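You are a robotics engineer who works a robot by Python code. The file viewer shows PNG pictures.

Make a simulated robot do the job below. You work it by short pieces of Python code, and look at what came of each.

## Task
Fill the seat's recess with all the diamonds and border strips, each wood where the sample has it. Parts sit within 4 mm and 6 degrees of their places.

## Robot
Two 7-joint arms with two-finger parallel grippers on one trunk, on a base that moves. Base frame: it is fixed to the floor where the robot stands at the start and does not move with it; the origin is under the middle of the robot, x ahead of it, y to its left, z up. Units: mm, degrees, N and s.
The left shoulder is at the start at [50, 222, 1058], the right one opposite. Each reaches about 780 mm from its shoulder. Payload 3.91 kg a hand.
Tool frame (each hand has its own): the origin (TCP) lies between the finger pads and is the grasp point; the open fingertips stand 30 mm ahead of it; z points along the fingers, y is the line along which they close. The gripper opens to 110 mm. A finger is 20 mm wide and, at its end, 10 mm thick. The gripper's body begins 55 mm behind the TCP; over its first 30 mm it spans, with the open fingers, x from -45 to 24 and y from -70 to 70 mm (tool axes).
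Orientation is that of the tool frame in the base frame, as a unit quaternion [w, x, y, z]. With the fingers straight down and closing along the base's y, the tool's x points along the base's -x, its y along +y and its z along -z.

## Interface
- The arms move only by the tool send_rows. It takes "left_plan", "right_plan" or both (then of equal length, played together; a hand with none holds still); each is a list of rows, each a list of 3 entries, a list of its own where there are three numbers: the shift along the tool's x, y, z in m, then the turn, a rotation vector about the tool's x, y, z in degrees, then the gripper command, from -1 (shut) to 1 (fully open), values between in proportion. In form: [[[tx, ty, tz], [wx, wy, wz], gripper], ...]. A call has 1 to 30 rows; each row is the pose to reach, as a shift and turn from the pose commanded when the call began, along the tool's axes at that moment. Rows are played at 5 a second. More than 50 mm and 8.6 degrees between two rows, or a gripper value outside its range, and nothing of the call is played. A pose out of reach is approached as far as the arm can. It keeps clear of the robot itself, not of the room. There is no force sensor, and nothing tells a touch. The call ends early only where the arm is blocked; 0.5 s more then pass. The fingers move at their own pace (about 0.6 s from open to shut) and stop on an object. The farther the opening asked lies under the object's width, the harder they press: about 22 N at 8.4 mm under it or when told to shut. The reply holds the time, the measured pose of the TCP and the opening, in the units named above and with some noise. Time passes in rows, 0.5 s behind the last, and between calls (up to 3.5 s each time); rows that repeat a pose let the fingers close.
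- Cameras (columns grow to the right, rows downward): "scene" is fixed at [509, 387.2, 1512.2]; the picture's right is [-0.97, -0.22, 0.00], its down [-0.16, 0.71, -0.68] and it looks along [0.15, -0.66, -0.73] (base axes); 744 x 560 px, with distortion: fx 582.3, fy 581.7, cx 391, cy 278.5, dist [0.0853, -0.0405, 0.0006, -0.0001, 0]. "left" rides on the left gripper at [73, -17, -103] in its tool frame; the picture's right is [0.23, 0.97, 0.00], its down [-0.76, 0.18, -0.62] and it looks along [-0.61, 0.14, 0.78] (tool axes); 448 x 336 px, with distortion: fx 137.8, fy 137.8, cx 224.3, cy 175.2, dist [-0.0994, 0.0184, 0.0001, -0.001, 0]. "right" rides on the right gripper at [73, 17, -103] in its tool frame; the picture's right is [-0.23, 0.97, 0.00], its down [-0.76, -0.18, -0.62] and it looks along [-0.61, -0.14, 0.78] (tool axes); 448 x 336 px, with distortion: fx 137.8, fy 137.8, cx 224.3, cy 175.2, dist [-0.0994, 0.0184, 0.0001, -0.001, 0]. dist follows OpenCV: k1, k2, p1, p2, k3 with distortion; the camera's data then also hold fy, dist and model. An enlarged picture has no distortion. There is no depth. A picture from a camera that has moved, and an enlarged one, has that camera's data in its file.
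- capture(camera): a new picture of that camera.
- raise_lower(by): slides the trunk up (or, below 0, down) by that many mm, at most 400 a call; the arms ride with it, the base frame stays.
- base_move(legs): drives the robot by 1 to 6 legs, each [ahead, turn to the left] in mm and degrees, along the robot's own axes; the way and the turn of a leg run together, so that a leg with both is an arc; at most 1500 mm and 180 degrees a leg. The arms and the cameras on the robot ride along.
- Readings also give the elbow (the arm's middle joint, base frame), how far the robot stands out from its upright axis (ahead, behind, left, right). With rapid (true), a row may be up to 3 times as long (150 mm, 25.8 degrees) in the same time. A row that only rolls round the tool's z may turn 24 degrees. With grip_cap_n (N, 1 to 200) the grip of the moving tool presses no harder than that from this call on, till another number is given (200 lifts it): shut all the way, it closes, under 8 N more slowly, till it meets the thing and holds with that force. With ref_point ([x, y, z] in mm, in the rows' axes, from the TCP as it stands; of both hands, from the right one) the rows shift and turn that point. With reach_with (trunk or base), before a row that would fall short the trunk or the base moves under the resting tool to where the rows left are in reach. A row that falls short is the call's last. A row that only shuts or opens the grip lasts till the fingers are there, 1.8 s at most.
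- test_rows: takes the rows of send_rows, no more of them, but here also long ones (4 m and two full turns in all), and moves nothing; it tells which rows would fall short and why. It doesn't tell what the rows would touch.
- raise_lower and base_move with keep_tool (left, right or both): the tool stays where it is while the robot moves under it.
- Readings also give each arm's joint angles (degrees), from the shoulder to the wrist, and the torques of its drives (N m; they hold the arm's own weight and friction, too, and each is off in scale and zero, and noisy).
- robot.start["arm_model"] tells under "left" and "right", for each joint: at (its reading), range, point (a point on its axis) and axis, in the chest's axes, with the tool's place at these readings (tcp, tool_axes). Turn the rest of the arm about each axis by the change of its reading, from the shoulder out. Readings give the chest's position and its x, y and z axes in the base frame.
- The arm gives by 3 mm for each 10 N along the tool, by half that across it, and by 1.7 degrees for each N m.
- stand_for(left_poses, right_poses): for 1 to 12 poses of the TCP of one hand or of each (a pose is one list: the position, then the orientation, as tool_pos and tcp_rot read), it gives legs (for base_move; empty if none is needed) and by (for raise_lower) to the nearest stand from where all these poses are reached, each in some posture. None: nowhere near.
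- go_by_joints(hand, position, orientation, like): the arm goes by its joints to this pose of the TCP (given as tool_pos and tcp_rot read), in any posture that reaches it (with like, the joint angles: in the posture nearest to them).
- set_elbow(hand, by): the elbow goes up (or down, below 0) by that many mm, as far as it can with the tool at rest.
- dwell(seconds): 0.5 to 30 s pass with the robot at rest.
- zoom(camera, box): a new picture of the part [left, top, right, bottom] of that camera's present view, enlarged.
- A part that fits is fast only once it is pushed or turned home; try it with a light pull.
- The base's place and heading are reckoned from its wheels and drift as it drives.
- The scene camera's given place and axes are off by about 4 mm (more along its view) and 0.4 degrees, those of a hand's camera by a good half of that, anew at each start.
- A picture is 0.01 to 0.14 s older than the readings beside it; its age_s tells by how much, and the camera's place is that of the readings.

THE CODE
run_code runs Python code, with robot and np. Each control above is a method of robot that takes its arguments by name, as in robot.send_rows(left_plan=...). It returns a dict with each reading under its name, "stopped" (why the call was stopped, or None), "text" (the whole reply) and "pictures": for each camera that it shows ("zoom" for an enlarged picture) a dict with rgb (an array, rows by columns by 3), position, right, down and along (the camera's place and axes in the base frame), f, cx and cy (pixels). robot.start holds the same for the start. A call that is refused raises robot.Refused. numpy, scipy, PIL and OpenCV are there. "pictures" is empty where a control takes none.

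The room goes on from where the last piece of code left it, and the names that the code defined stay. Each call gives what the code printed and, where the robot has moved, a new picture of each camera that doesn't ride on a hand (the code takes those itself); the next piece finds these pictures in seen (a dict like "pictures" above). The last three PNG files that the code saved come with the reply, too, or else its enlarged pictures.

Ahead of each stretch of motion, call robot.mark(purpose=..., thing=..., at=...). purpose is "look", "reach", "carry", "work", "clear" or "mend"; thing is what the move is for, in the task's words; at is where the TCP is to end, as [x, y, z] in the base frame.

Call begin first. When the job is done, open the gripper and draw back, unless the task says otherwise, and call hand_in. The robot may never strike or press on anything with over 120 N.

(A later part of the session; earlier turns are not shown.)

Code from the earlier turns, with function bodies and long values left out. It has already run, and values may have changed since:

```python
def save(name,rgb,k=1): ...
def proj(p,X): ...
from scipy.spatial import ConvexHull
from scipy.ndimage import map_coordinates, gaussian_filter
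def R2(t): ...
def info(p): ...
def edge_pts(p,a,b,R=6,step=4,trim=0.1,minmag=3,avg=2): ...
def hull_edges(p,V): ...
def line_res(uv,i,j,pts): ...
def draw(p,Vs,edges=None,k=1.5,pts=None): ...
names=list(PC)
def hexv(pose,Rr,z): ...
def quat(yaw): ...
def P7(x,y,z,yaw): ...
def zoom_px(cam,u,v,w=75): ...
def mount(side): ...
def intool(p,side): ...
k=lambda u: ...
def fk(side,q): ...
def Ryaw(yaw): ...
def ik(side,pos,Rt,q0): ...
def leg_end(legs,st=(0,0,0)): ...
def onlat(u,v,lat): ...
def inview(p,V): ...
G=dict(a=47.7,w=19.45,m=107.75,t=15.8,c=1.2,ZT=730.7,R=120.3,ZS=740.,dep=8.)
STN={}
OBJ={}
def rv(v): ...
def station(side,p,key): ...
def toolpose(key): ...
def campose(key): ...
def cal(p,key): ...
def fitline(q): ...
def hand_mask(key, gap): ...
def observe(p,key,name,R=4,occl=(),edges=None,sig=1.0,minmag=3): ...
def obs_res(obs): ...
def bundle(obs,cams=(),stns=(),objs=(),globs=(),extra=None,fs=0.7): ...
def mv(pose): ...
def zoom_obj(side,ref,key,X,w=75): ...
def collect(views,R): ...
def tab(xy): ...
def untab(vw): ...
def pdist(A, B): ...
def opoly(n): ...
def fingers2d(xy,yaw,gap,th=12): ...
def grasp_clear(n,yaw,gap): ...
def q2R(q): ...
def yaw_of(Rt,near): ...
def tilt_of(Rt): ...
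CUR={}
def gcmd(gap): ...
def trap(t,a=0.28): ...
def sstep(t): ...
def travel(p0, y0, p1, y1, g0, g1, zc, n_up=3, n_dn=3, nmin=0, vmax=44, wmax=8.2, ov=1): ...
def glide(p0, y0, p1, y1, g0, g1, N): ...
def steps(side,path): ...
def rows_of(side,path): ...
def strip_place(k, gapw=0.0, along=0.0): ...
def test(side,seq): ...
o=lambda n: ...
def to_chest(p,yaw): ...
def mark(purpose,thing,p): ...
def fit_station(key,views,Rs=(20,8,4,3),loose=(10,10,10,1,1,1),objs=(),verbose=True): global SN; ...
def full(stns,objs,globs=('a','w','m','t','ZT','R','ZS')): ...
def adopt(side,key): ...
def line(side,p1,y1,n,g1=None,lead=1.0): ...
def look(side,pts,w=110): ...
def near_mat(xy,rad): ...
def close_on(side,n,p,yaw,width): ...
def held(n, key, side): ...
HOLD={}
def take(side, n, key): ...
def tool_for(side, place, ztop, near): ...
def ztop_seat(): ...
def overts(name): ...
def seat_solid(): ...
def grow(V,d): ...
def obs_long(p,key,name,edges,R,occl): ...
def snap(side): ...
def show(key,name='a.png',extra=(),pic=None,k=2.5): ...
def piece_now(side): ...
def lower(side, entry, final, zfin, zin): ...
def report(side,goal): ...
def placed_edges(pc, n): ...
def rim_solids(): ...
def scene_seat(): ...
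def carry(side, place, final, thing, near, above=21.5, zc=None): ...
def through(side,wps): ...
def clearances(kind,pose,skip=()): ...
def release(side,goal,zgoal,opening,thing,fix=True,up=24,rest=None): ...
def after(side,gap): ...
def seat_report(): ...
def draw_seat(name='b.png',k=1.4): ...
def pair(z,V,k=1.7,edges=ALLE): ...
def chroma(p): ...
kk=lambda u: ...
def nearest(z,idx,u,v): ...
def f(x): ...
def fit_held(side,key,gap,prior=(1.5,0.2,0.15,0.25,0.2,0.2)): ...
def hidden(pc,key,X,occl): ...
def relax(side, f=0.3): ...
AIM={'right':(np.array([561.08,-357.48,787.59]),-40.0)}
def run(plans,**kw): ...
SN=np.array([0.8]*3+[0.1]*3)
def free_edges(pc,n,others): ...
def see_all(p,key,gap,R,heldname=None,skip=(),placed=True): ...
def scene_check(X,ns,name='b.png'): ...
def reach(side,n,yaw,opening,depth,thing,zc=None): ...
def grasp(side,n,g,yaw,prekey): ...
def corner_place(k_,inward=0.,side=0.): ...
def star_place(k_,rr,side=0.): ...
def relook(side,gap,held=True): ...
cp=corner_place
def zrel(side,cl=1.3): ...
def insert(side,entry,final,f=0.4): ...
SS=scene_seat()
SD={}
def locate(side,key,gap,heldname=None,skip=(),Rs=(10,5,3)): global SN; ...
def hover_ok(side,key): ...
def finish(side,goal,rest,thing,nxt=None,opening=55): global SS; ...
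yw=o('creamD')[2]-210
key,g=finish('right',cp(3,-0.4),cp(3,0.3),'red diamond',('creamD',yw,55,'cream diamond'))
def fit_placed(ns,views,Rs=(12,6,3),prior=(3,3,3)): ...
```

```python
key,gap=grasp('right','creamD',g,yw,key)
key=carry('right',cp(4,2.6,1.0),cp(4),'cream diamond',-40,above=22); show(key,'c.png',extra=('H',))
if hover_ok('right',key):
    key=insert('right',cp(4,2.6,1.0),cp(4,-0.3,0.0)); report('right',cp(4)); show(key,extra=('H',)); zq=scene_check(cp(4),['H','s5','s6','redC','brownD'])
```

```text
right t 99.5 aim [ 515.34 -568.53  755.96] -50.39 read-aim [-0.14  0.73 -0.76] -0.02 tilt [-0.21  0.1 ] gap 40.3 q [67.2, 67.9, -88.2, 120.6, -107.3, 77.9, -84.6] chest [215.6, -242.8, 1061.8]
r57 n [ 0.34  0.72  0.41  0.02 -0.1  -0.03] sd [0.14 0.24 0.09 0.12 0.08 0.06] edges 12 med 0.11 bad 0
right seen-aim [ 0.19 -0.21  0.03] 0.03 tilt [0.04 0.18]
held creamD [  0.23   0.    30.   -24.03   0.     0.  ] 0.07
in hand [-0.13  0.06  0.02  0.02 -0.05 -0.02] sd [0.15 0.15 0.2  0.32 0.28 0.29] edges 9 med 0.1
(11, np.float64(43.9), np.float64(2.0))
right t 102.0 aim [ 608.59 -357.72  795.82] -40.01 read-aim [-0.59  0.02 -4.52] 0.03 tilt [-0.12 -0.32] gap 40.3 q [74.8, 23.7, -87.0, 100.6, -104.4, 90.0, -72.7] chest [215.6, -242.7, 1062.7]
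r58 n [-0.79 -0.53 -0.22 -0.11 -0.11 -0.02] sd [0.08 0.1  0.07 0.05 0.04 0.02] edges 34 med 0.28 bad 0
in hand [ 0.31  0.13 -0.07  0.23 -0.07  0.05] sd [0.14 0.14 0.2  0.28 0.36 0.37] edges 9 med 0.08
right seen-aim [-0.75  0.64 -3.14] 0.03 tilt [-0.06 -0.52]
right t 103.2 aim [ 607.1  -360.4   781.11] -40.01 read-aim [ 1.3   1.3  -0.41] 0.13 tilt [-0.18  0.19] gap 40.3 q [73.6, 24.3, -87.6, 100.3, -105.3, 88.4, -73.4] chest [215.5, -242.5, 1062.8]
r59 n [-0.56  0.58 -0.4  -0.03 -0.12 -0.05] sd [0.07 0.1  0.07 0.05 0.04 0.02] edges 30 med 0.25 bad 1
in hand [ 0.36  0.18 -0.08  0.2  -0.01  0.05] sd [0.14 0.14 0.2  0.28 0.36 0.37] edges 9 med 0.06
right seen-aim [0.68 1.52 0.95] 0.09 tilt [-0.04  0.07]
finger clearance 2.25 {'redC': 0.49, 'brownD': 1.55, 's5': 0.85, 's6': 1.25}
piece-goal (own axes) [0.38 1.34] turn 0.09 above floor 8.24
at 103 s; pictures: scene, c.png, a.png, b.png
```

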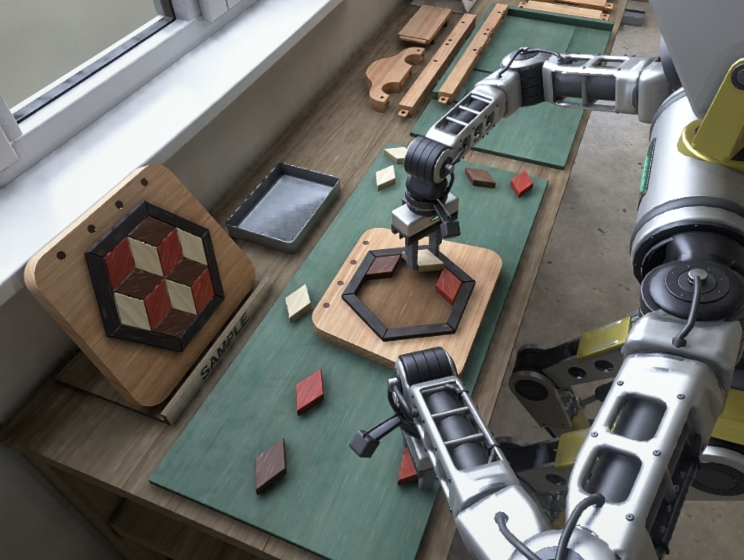

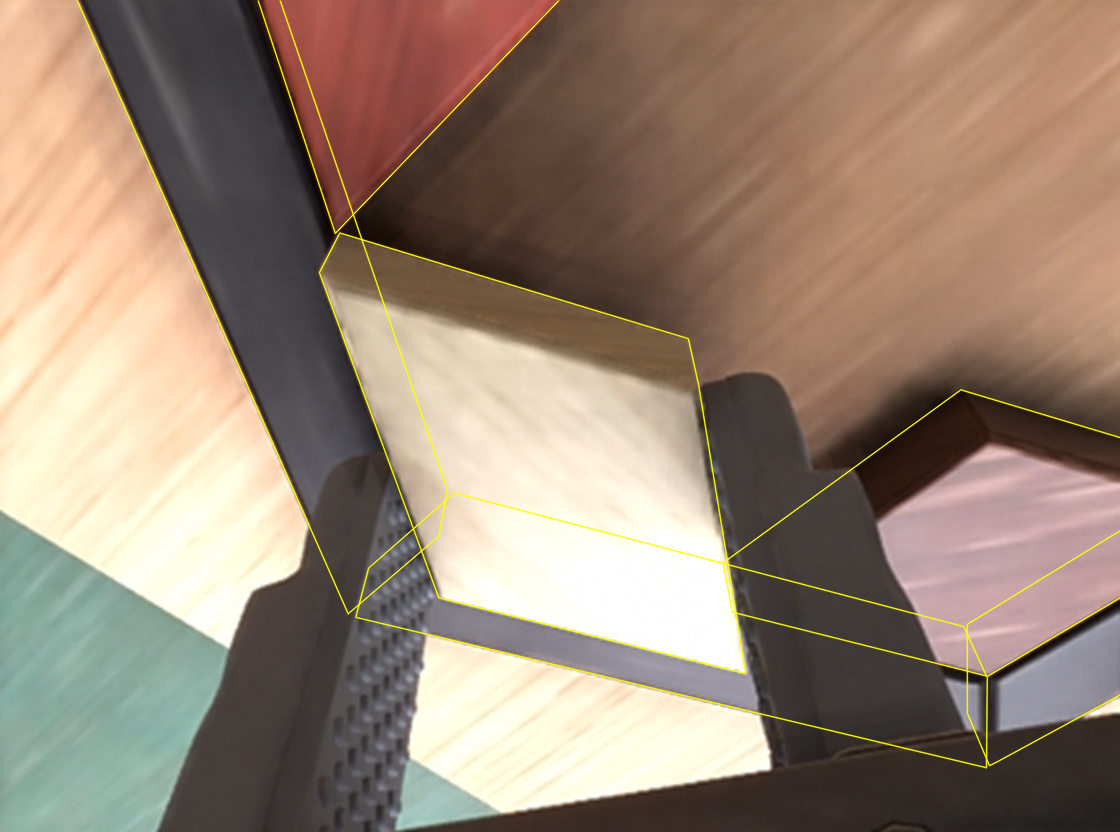

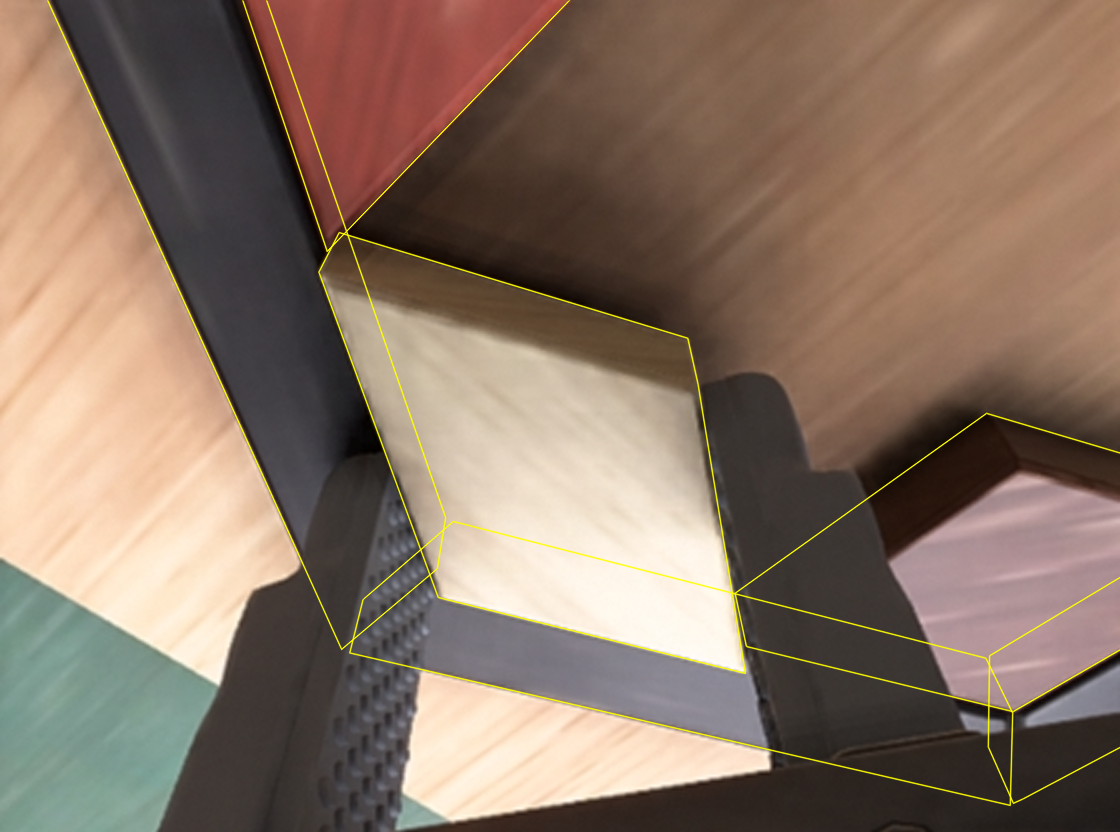

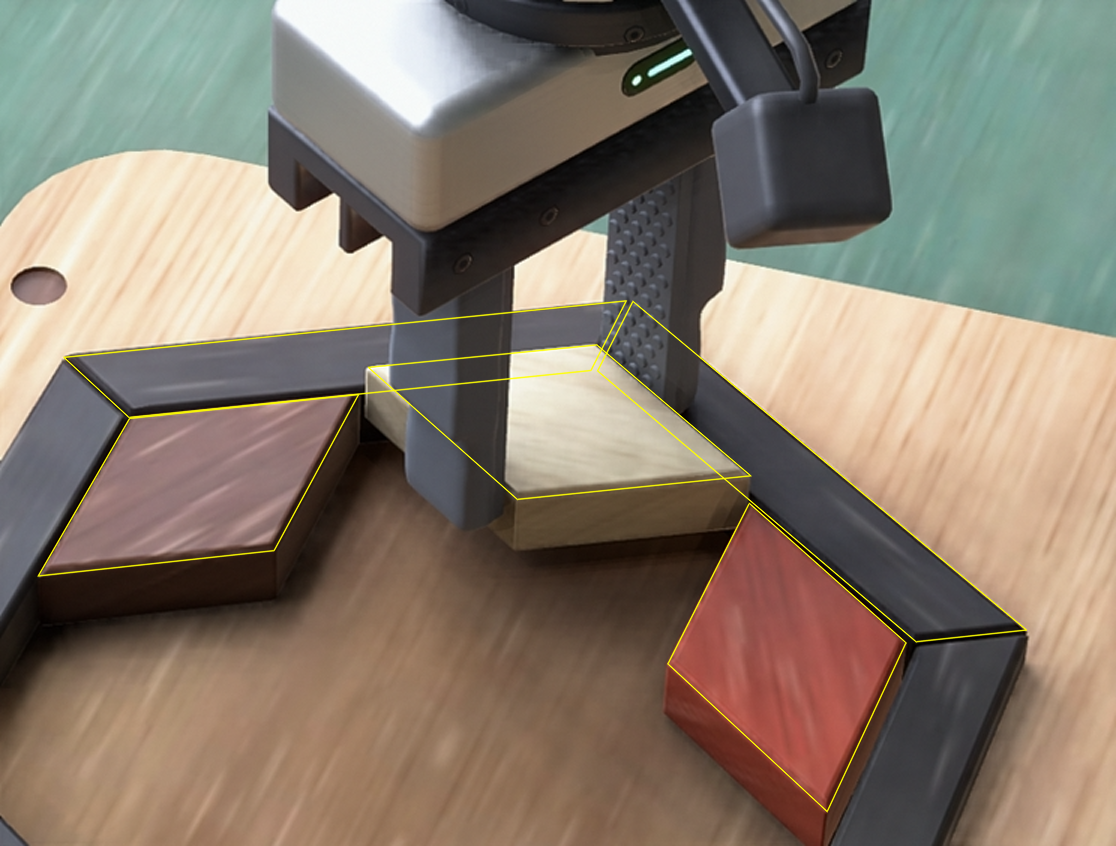

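```python
yw=o('redD')[2]+30
test('right',[(o('redD'),800,yw),(o('redD'),756,yw),(o('redD'),812,yw),(star_place(5,42),812,-40),(star_place(5,42),780,-40),(o('creamC'),800,-39),(o('creamC'),756,-39)])
key,g=finish('right',cp(4,0.3),cp(4,0.5),'cream diamond',('redD',yw,55,'red diamond'))
keyR,gR,ywR=key,g,yw
```

```text
right every row is in reach
right t 105.0 aim [ 607.21 -359.81  800.71] -40.01 read-aim [-1.01 -2.59 -2.51] 0.13 tilt [-0.08 -0.22] gap 55.2 q [75.2, 24.7, -86.5, 101.8, -103.8, 90.2, -72.7] chest [215.6, -242.8, 1062.7]
r60 n [ 0.68 -0.05  0.1   0.   -0.05 -0.05] sd [0.08 0.11 0.08 0.06 0.04 0.02] edges 39 med 0.26 bad 4
right seen-aim [-1.   -1.33 -2.22] 0.09 tilt [-0.   -0.13]
(14, np.float64(40.5), np.float64(3.0)) clear (16.7, 'brownC')
right t 108.2 aim [ 443.84 -653.6   755.96] -64.4 read-aim [-0.34  0.9  -0.06] -0.43 tilt [-0.32 -0.07] gap 55.2 q [61.3, 89.5, -86.9, 125.0, -105.4, 69.7, -86.3] chest [215.6, -242.8, 1062.7]
r61 n [ 0.17  1.52  1.2   0.07 -0.02 -0.01] sd [0.09 0.18 0.25 0.14 0.08 0.08] edges 16 med 0.43 bad 2
right seen-aim [-0.4   0.35  2.83] -0.39 tilt [-0.34  0.08]
creamD moved (own axes) [-0.25  1.69] 1.68 sd [0.13 0.06 0.25] edges 9 med 0.16
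   creamD [ -0.25 -71.07] {'redC': -0.12, 'brownD': 2.19, 's5': 1.7, 's6': 0.76}
at 108 s; pictures: scene, c.png, a.png, b.png
```

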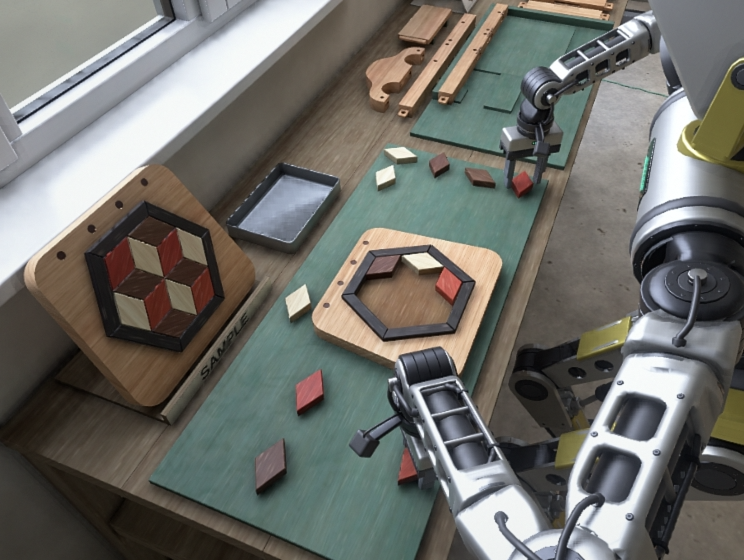

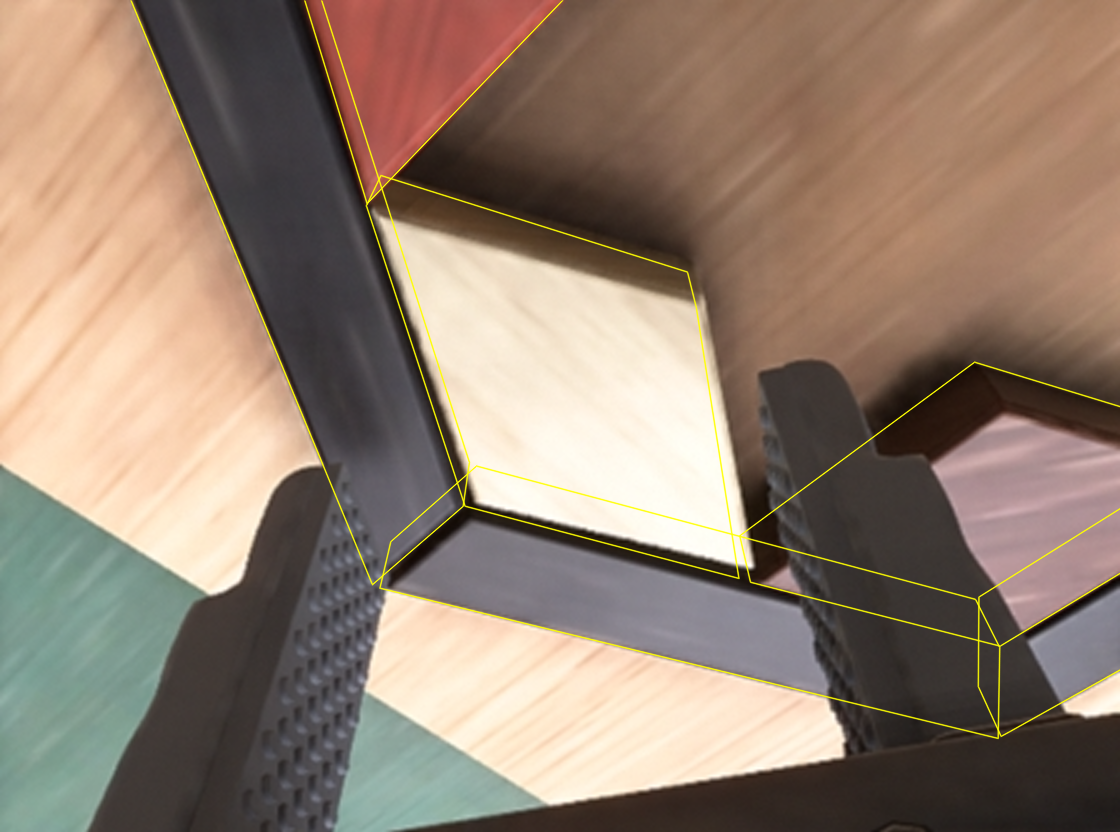

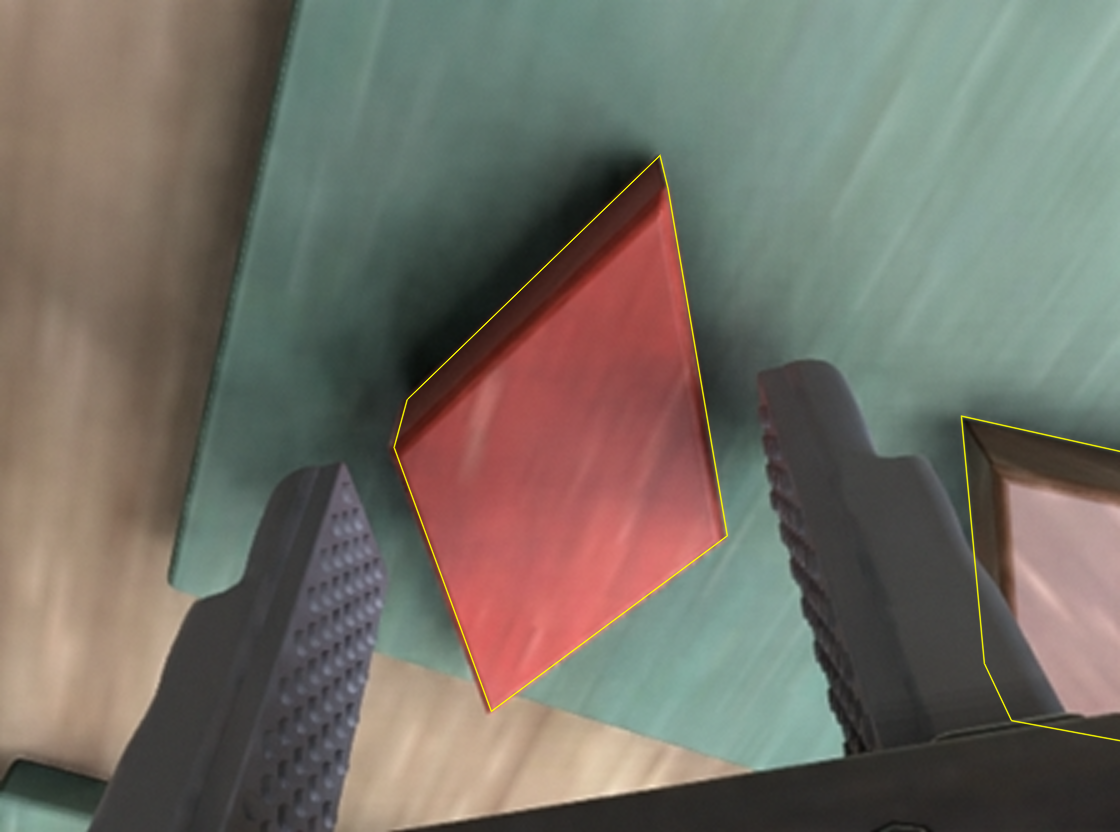

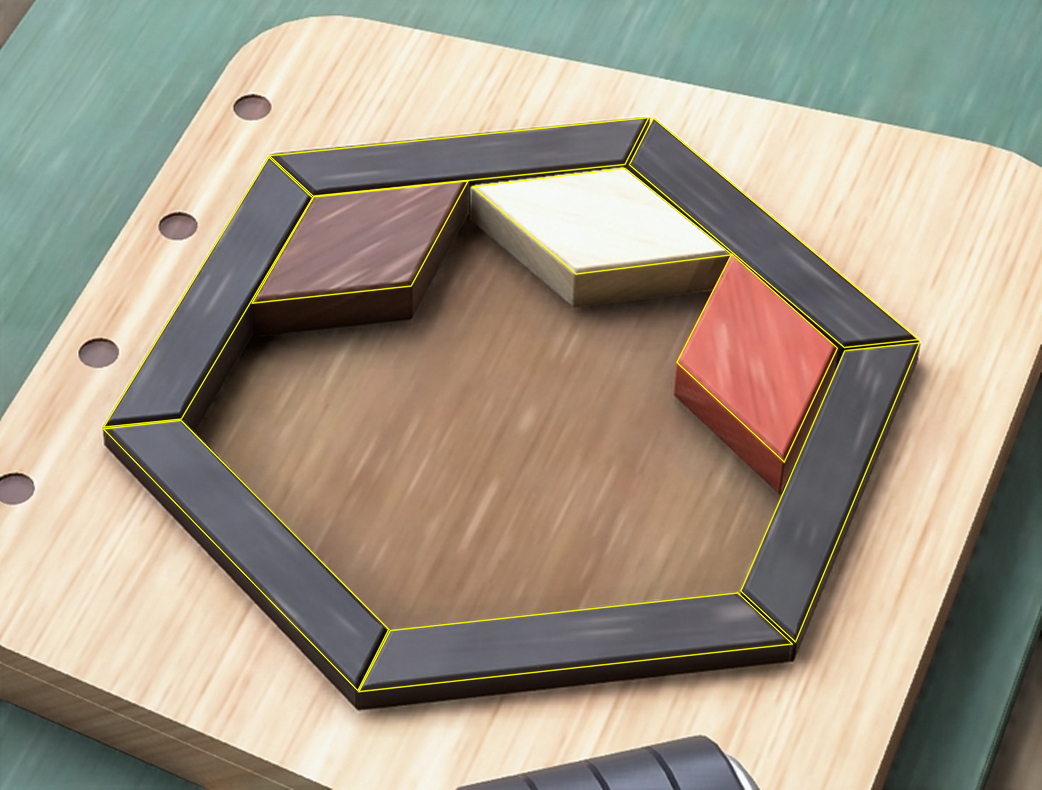

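```python
key=snap('left'); ob=locate('left',key,55); adopt('left',key)
g=np.r_[o('redB')[:2],G['ZT']+24]; yw=o('redB')[2]-30
key,gap=grasp('left','redB',g,yw,key)
key=carry('left',cp(0,2.6),cp(0),'red diamond',-100,above=23.5); show(key,'c.png',extra=('H',))
def insert(side,entry,final,f=0.5):
    relax(side,f); zr=zrel(side,0.7); entry=np.array(entry);final=np.array(final); m=lambda s:entry+(final-entry)*s
    r=through(side,[(m(0),19.5),(m(0),15),(m(0.3),zr+3.5),(m(0.9),zr+1),(m(1),zr)])
    key=relook(side,r[side+'_finger_gap']); ps,z_=piece_now(side); print('finger clearance',round(CUR[side]['p'][2]-30-ztop_seat(),2),clearances('d',ps)); return key
if hover_ok('left',key):
    key=insert('left',cp(0,2.6),cp(0,-0.3)); report('left',cp(0)); show(key,extra=('H',))
```

```text
l62 n [ 0.53 -0.33 -0.23  0.04 -0.1  -0.13] sd [0.15 0.19 0.25 0.08 0.09 0.05] edges 13 med 0.73 bad 4
left seen-aim [ 0.02 -0.01  0.02] -0.02 tilt [ 0.33 -0.  ]
left t 109.0 aim [551.28  10.98 755.96] -149.77 read-aim [-0.88 -0.08  0.14] 0.04 tilt [-0.16 -0.28] gap 40.6 q [75.9, 80.7, -102.8, 130.7, 70.4, -71.5, -87.0] chest [215.6, -242.8, 1062.7]
l63 n [ 0.38 -1.57 -0.09  0.01 -0.    0.07] sd [0.44 0.64 0.59 0.13 0.13 0.12] edges 5 med 0.34 bad 0
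left seen-aim [ 1.24 -1.37 -0.33] 0.12 tilt [-0.16 -0.18]
held redB [  -0.28    0.   -150.    -23.67    0.      0.  ] 1.84
in hand [ 0.07 -0.42 -0.62 -1.24 -0.16 -0.22] sd [0.14 0.09 0.13 0.27 0.28 0.29] edges 12 med 0.31
(14, np.float64(40.5), np.float64(6.7))
left t 112.1 aim [ 685.77 -263.49  798.22] -99.38 read-aim [-1.77 -0.71 -1.02] -0.03 tilt [0.01 0.16] gap 40.6 q [80.4, 20.5, -90.7, 86.1, 81.3, -85.6, -24.1] chest [215.5, -242.9, 1061.2]
l64 n [-0.05  1.1  -0.69  0.05 -0.14  0.05] sd [0.11 0.09 0.08 0.07 0.04 0.02] edges 44 med 0.25 bad 4
in hand [ 0.09 -0.27 -0.23  0.6  -0.03  0.09] sd [0.17 0.06 0.11 0.25 0.37 0.38] edges 12 med 0.22
left seen-aim [-1.6  -0.3  -0.86] -0.01 tilt [-0.08  0.22]
left t 113.4 aim [ 688.5  -262.5   780.51] -99.38 read-aim [-2.9  -0.4   1.99] -0.19 tilt [-0.16  0.01] gap 40.6 q [78.8, 20.4, -91.3, 84.8, 80.1, -83.9, -25.3] chest [213.9, -242.0, 1062.0]
l65 n [ 0.08 -0.48 -1.58  0.01  0.02 -0.  ] sd [0.1  0.08 0.07 0.08 0.04 0.02] edges 39 med 0.21 bad 0
in hand [ 0.17 -0.16 -0.29  0.44 -0.01  0.05] sd [0.16 0.06 0.11 0.25 0.36 0.37] edges 12 med 0.22
left seen-aim [-2.03 -0.19  1.49] -0.26 tilt [-0.11  0.01]
finger clearance 2.19 {'brownD': 1.8, 's1': 1.5, 's2': 0.87}
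piece-goal (own axes) [0.53 1.72] turn -0.26 above floor 7.28
at 113 s; pictures: scene, c.png, a.png
```

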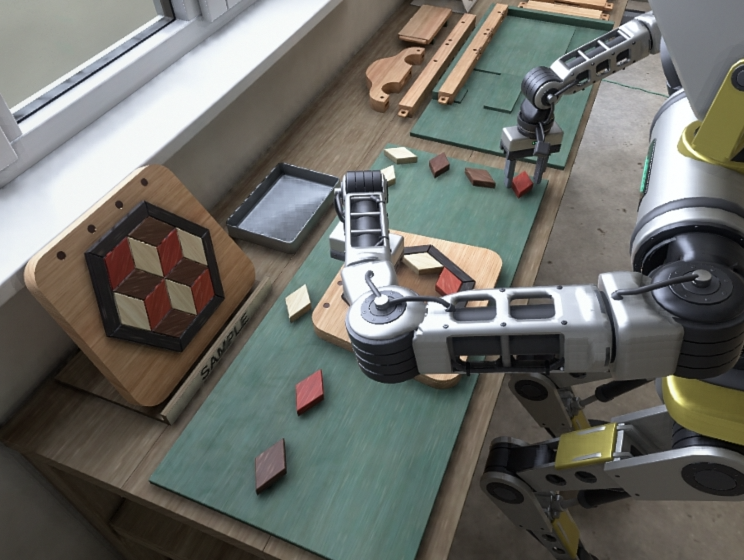

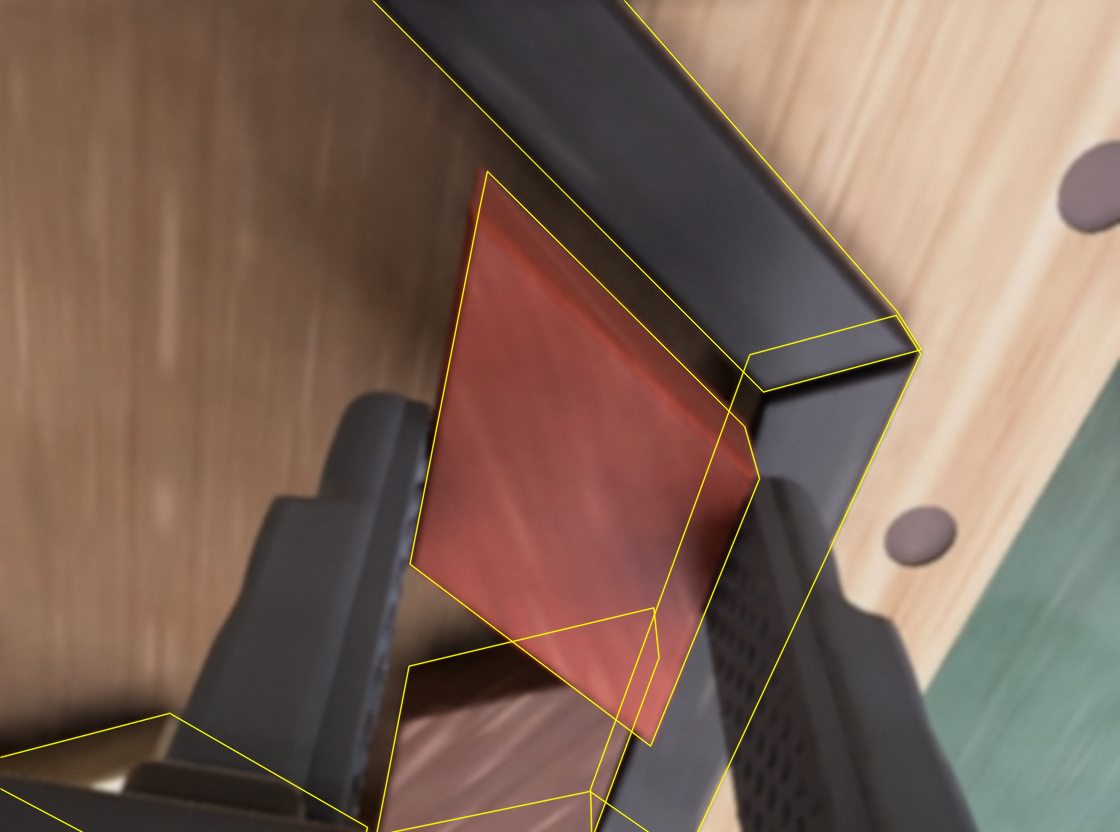

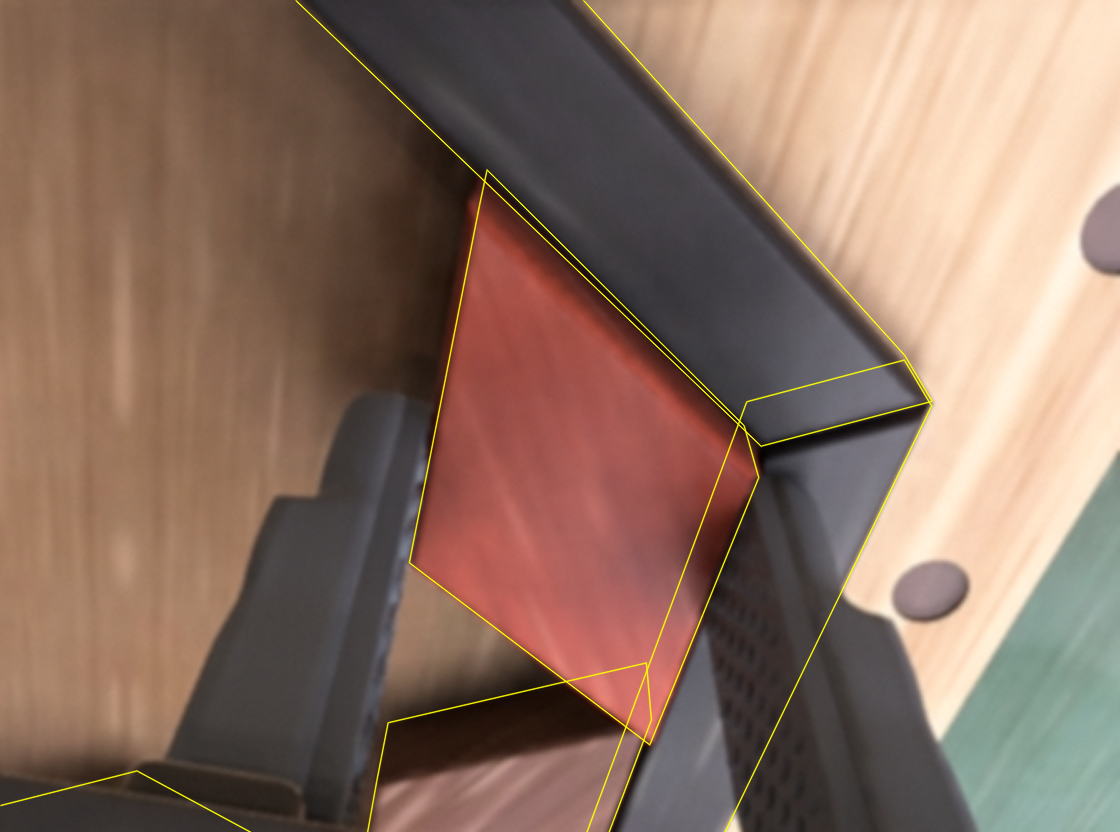

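```python
def fit_held(side,key,gap,prior=(1.5,0.15,0.1,0.4,0.2,0.2)):
    H=OBJ['H']; p0=HOLD[side]['pose'].copy(); pics=[STN[key]['mid']]+STN[key]['tiles']
    prior=np.minimum(prior,(9,0.15,0.1,9,0.2,0.2))
    for R in (6,3):
        ob=[]
        for t in pics:
            pc=cal(t,key); V=overts('H')
            if not inview(pc,V): continue
            uv=proj(pc,V); e=[]
            for i,j in hull_edges(pc,V):
                if i>=8 and j>=8:
                    if H['kind']=='s' or abs(line_res(uv,i,j,uv[[i-4,j-4]])).mean()<8: continue
                elif i>=8 or j>=8: continue
                e.append((i,j))
            ob+=observe(t,key,'H',R=R,occl=hand_mask(key,gap),edges=e)
        s,sd=bundle(ob,objs=('H',),extra=lambda:(H['pose']-p0)/np.array(prior),fs=2 if R>3 else .7)
    print('in hand',H['pose']-p0,'sd',sd,'edges',len(ob),'med',np.median(np.abs(obs_res(ob))).round(2))
    return ob
HOLD['left']['pose']=np.array([-0.2,0,-150,-24.0,0,0]); OBJ['H']['pose']=HOLD['left']['pose'].copy(); fit_held('left',key,40.6,prior=(1,1,1,0.7,1,1)); HOLD['left']['pose'][:4]=OBJ['H']['pose'][:4]
report('left',cp(0)); print(clearances('d',piece_now('left')[0]))
yw=o('brownA')[2]+30
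key,g=finish('left',None,None,'red diamond',('brownA',yw,55,'brown diamond'))
```

```text
in hand [ 0.82 -0.08 -0.16  0.3  -0.06  0.02] sd [0.18 0.1  0.09 0.28 0.19 0.2 ] edges 12 med 0.37
piece-goal (own axes) [1.42 1.6 ] turn 0.19 above floor 8.5
{'brownD': 2.68, 's1': 1.78, 's2': 0.6}
left t 114.9 aim [ 686.47 -262.69  802.  ] -99.64 read-aim [ 0.23  1.69 -1.9 ] 0.07 tilt [-0.16  0.01] gap 55.3 q [81.3, 21.0, -91.4, 86.0, 82.3, -85.0, -24.9] chest [214.2, -241.8, 1060.8]
l66 n [-1.02 -0.24 -1.23 -0.03  0.12 -0.05] sd [0.13 0.1  0.08 0.07 0.04 0.02] edges 41 med 0.17 bad 5
left seen-aim [ 0.88  1.12 -1.89] 0.0 tilt [-0.14  0.02]
(13, np.float64(43.4), np.float64(4.3)) clear (63.5, 'redA')
left t 118.0 aim [750.6   57.87 755.96] -67.65 read-aim [-0.3  -1.57  0.34] 0.08 tilt [-0.13 -0.19] gap 55.3 q [73.9, 59.2, -88.9, 80.2, 84.1, -76.0, -36.7] chest [215.1, -244.0, 1064.4]
l67 n [-0.9  -0.4   1.45  0.08 -0.03 -0.16] sd [0.16 0.2  0.43 0.15 0.15 0.13] edges 8 med 0.43 bad 2
left seen-aim [-1.78 -0.97  2.24] -0.18 tilt [0. 0.]
redB moved (own axes) [-0.13 -1.81] 0.29 sd [0.06 0.17 0.32] edges 11 med 0.45
   redB [59.71 36.26] {'brownD': 2.82, 's1': 3.23, 's2': 2.19}
at 118 s; pictures: scene, c.png, a.png, b.png
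```

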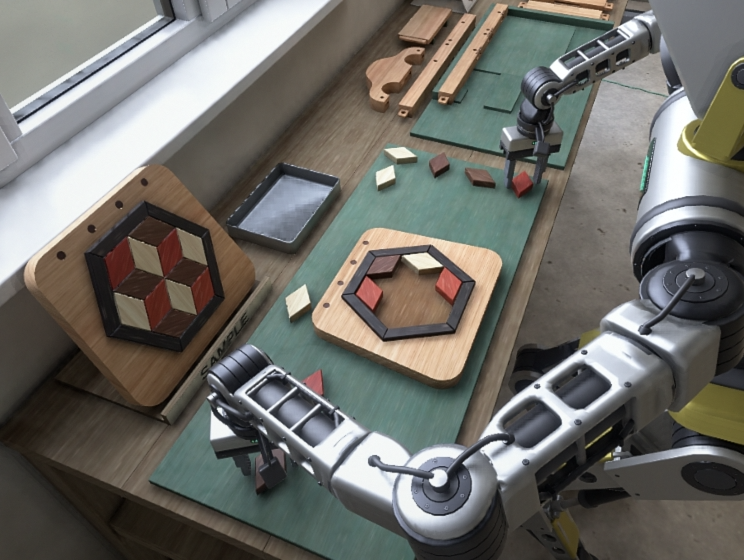

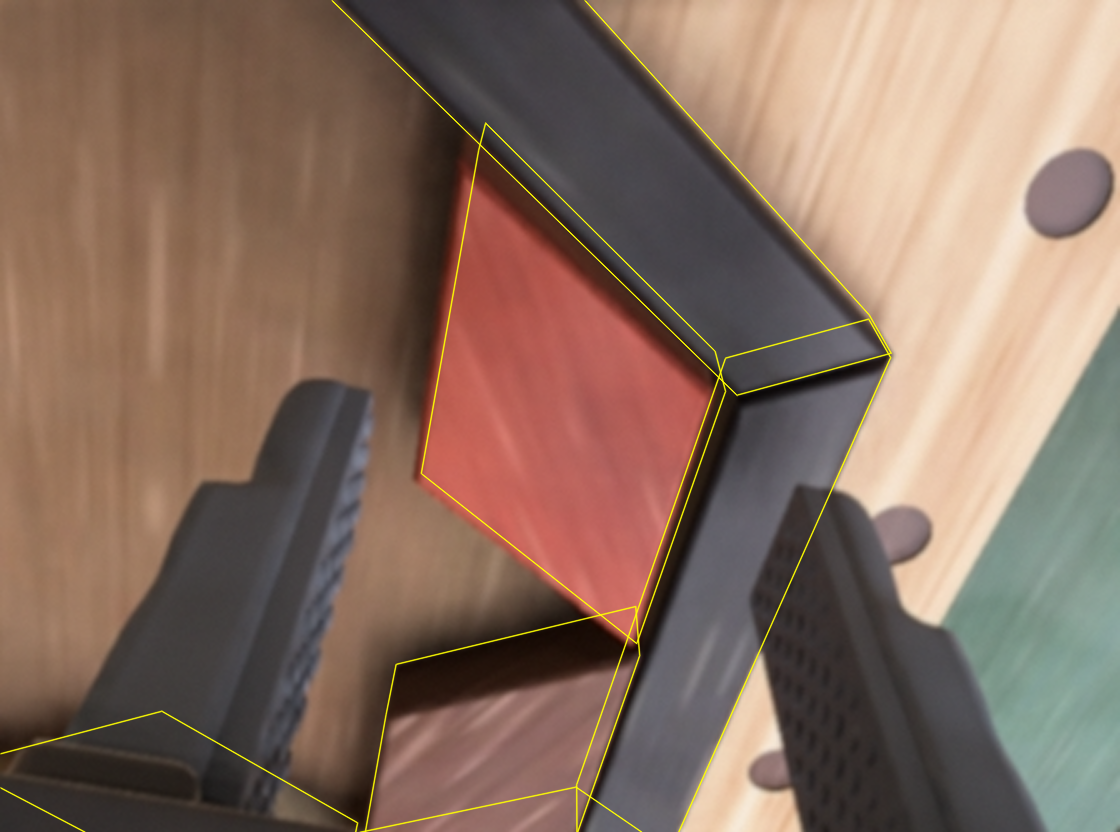

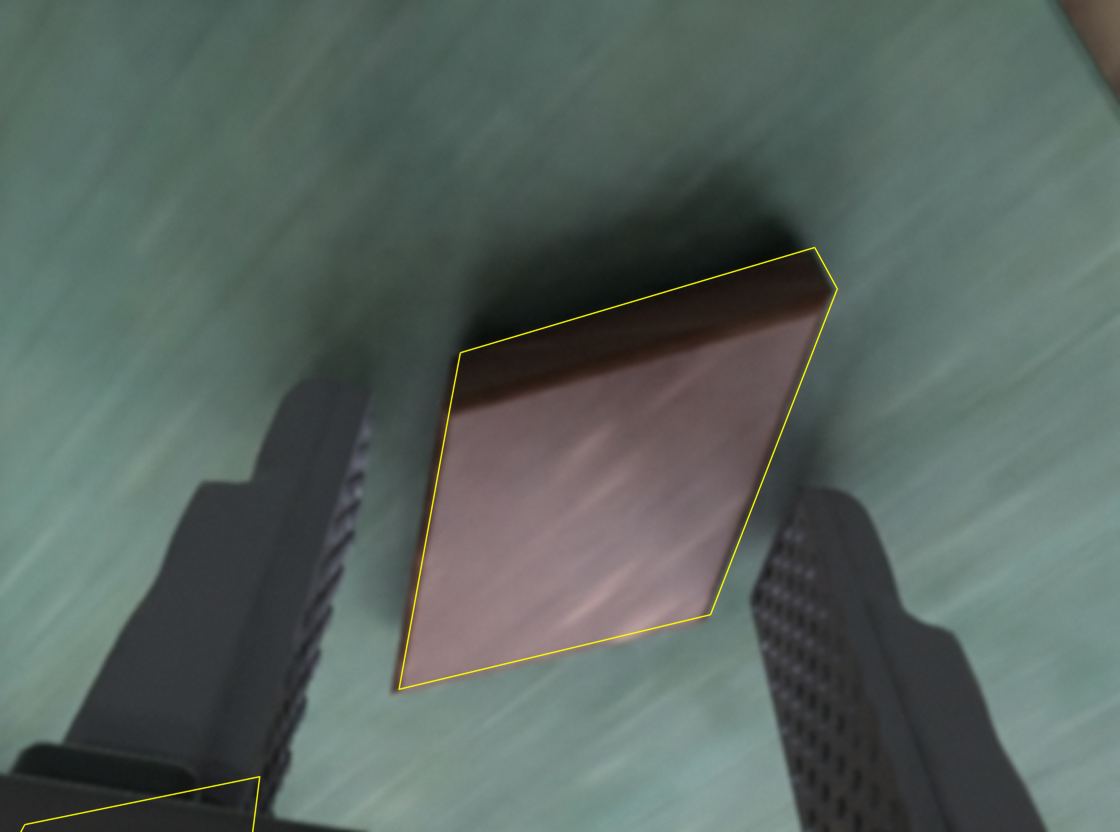

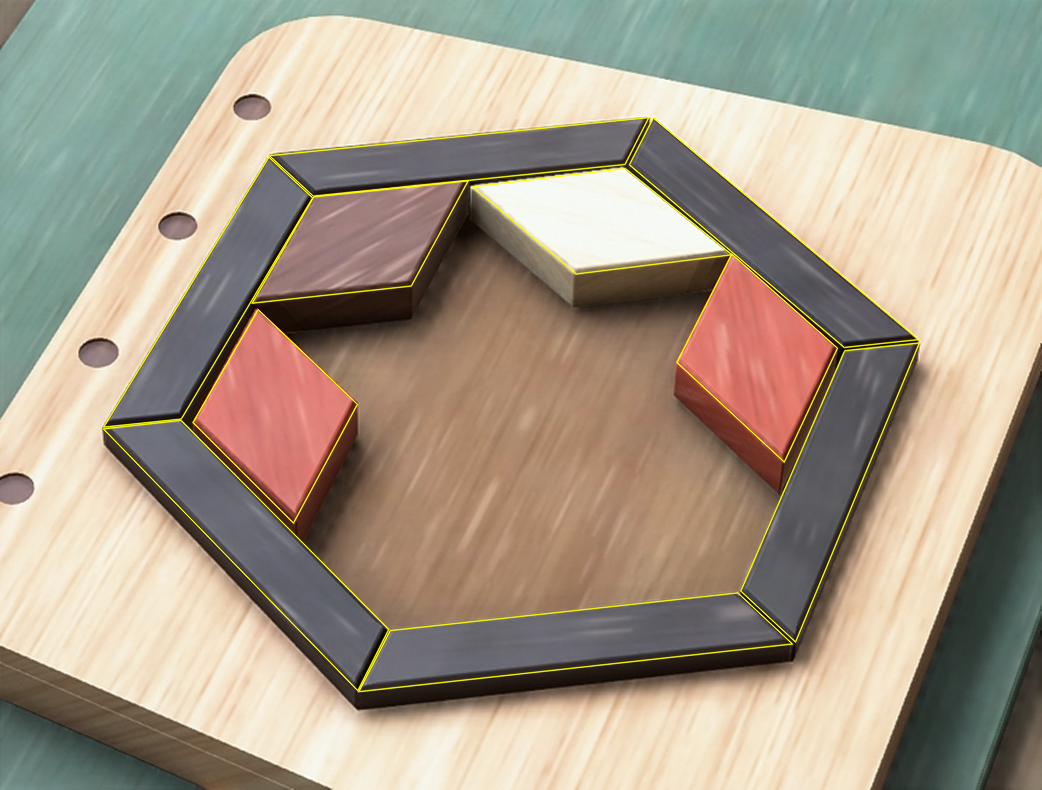

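```python
_hull=hull_edges
def good_edges(pc,V):
    uv=proj(pc,V); e=[]
    for i,j in _hull(pc,V):
        if i>=8 and j>=8 and abs(line_res(uv,i,j,uv[[i-4,j-4]])).mean()<6: continue
        e.append((i,j))
    return e
_observe=observe
def observe(p,key,name,R=4,occl=(),edges=None,**kw):
    if edges is None and OBJ[name]['kind'] in 'ds':
        pc=cal(p,key); V=overts(name)
        if ((V-pc['position'])@pc['along']).min()<20: return []
        edges=good_edges(pc,V)
    return _observe(p,key,name,R=R,occl=occl,edges=edges,**kw)
def free_edges(pc,n,others):
    V=overts(n); out=[]
    eqs=[ConvexHull(opoly(m)).equations for m in others]
    for i,j in good_edges(pc,V):
        mid=(V[i,:2]+V[j,:2])/2
        if all((e[:,:2]@mid+e[:,2]).max()>6 for e in eqs): out.append((i,j))
    return out
STN[key]['tiles'].append(STN[key]['mid'])
ob=locate('left',key,55); print([(x['obj'],int(x['i']),int(x['j'])) for x in ob],obs_res(ob).round(1).tolist())
CUR['left'].update(p=AIM['left'][0],yaw=AIM['left'][1]); adopt('left',key); show(key)
save('b.png',draw(cal(STN[key]['mid'],key),[],k=2.5))
```

```text
l67 n [-0.96 -0.34  1.6   0.12 -0.04 -0.24] sd [0.13 0.16 0.34 0.15 0.15 0.12] edges 12 med 0.41 bad 3
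[('brownA', 6, 5), ('brownA', 5, 4), ('brownA', 4, 7), ('brownA', 11, 10), ('brownA', 6, 5), ('brownA', 5, 4), ('brownA', 4, 7), ('brownA', 11, 10), ('brownA', 6, 5), ('brownA', 5, 4), ('brownA', 4, 7), ('brownA', 11, 10)] [[0.2, 0.4], [-0.7, -1.8], [0.2, 0.4], [-0.4, -0.2], [0.4, 0.4], [-0.9, -1.7], [0.2, 0.3], [-0.3, -0.2], [0.5, 0.4], [-1.3, -2.2], [0.4, 0.6], [-0.3, -0.1]]
left seen-aim [-1.84 -0.9   2.4 ] -0.26 tilt [0.01 0.05]
at 118 s; pictures: a.png, b.png
```

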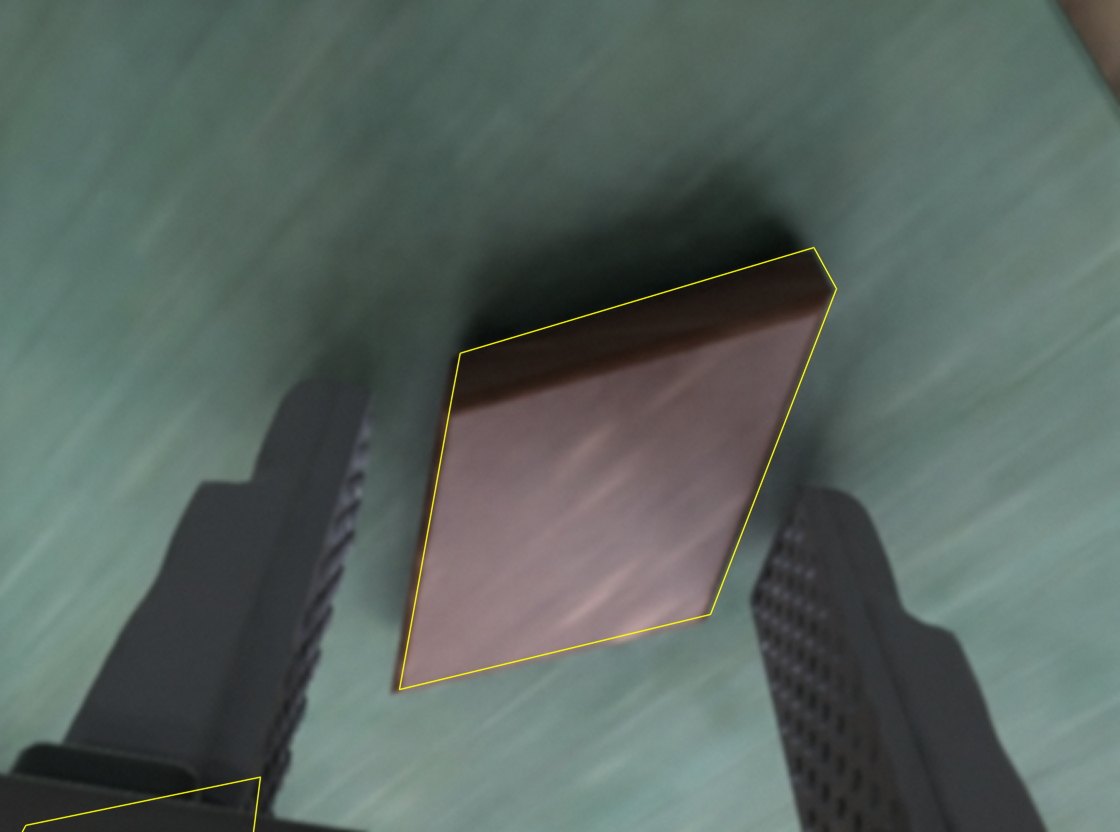

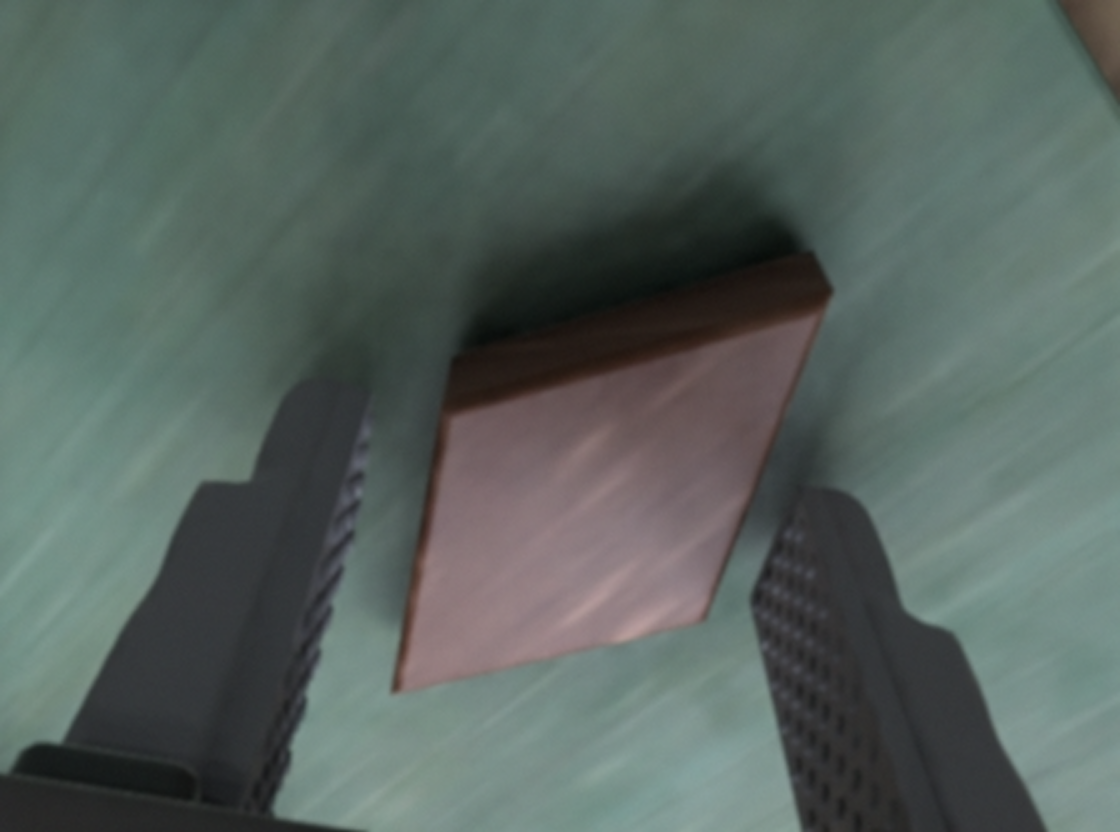

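```python
def redness(p):
    if '_r' not in p:
        g_=gaussian_filter(np.asarray(p['rgb'],float),(0.8,0.8,0)); f_=(g_[...,0]-g_[...,1])/(g_[...,0]+g_[...,1]+30)*500
        q={k_:v for k_,v in p.items() if k_[0]!='_'}; q['_g']=np.dstack([np.clip(f_,-60,40),0*f_,0*f_]); p['_r']=q
    return p['_r']
_observe2=observe
ONMAT=[False]
def observe(p,key,name,**kw):
    ob_=OBJ[name]
    if key!='scene' and ob_['kind']=='d' and (ob_['where']=='mat' or (name=='H' and ONMAT[0])) and not (name if name!='H' else CURN[0]).startswith('cream'): p=redness(p)
    return _observe2(p,key,name,**kw)
CURN=['']
ob=locate('left',key,55); print(obs_res(ob).round(1).tolist())
CUR['left'].update(p=AIM['left'][0],yaw=AIM['left'][1]); adopt('left',key); show(key)
```

```text
l67 n [ 0.24 -0.3  -0.95  0.04 -0.01 -0.12] sd [0.12 0.15 0.24 0.14 0.15 0.11] edges 12 med 0.38 bad 0
[[0.0, 0.4], [-0.4, -0.0], [0.2, 0.1], [-0.6, 0.2], [0.0, 0.3], [-0.4, -0.0], [0.2, -0.0], [0.0, -0.4], [-0.0, 0.2], [-0.4, -0.1], [0.2, 0.1], [0.0, -0.4]]
left seen-aim [-0.63 -0.86 -0.15] -0.14 tilt [-0.01 -0.03]
at 118 s; pictures: a.png
```

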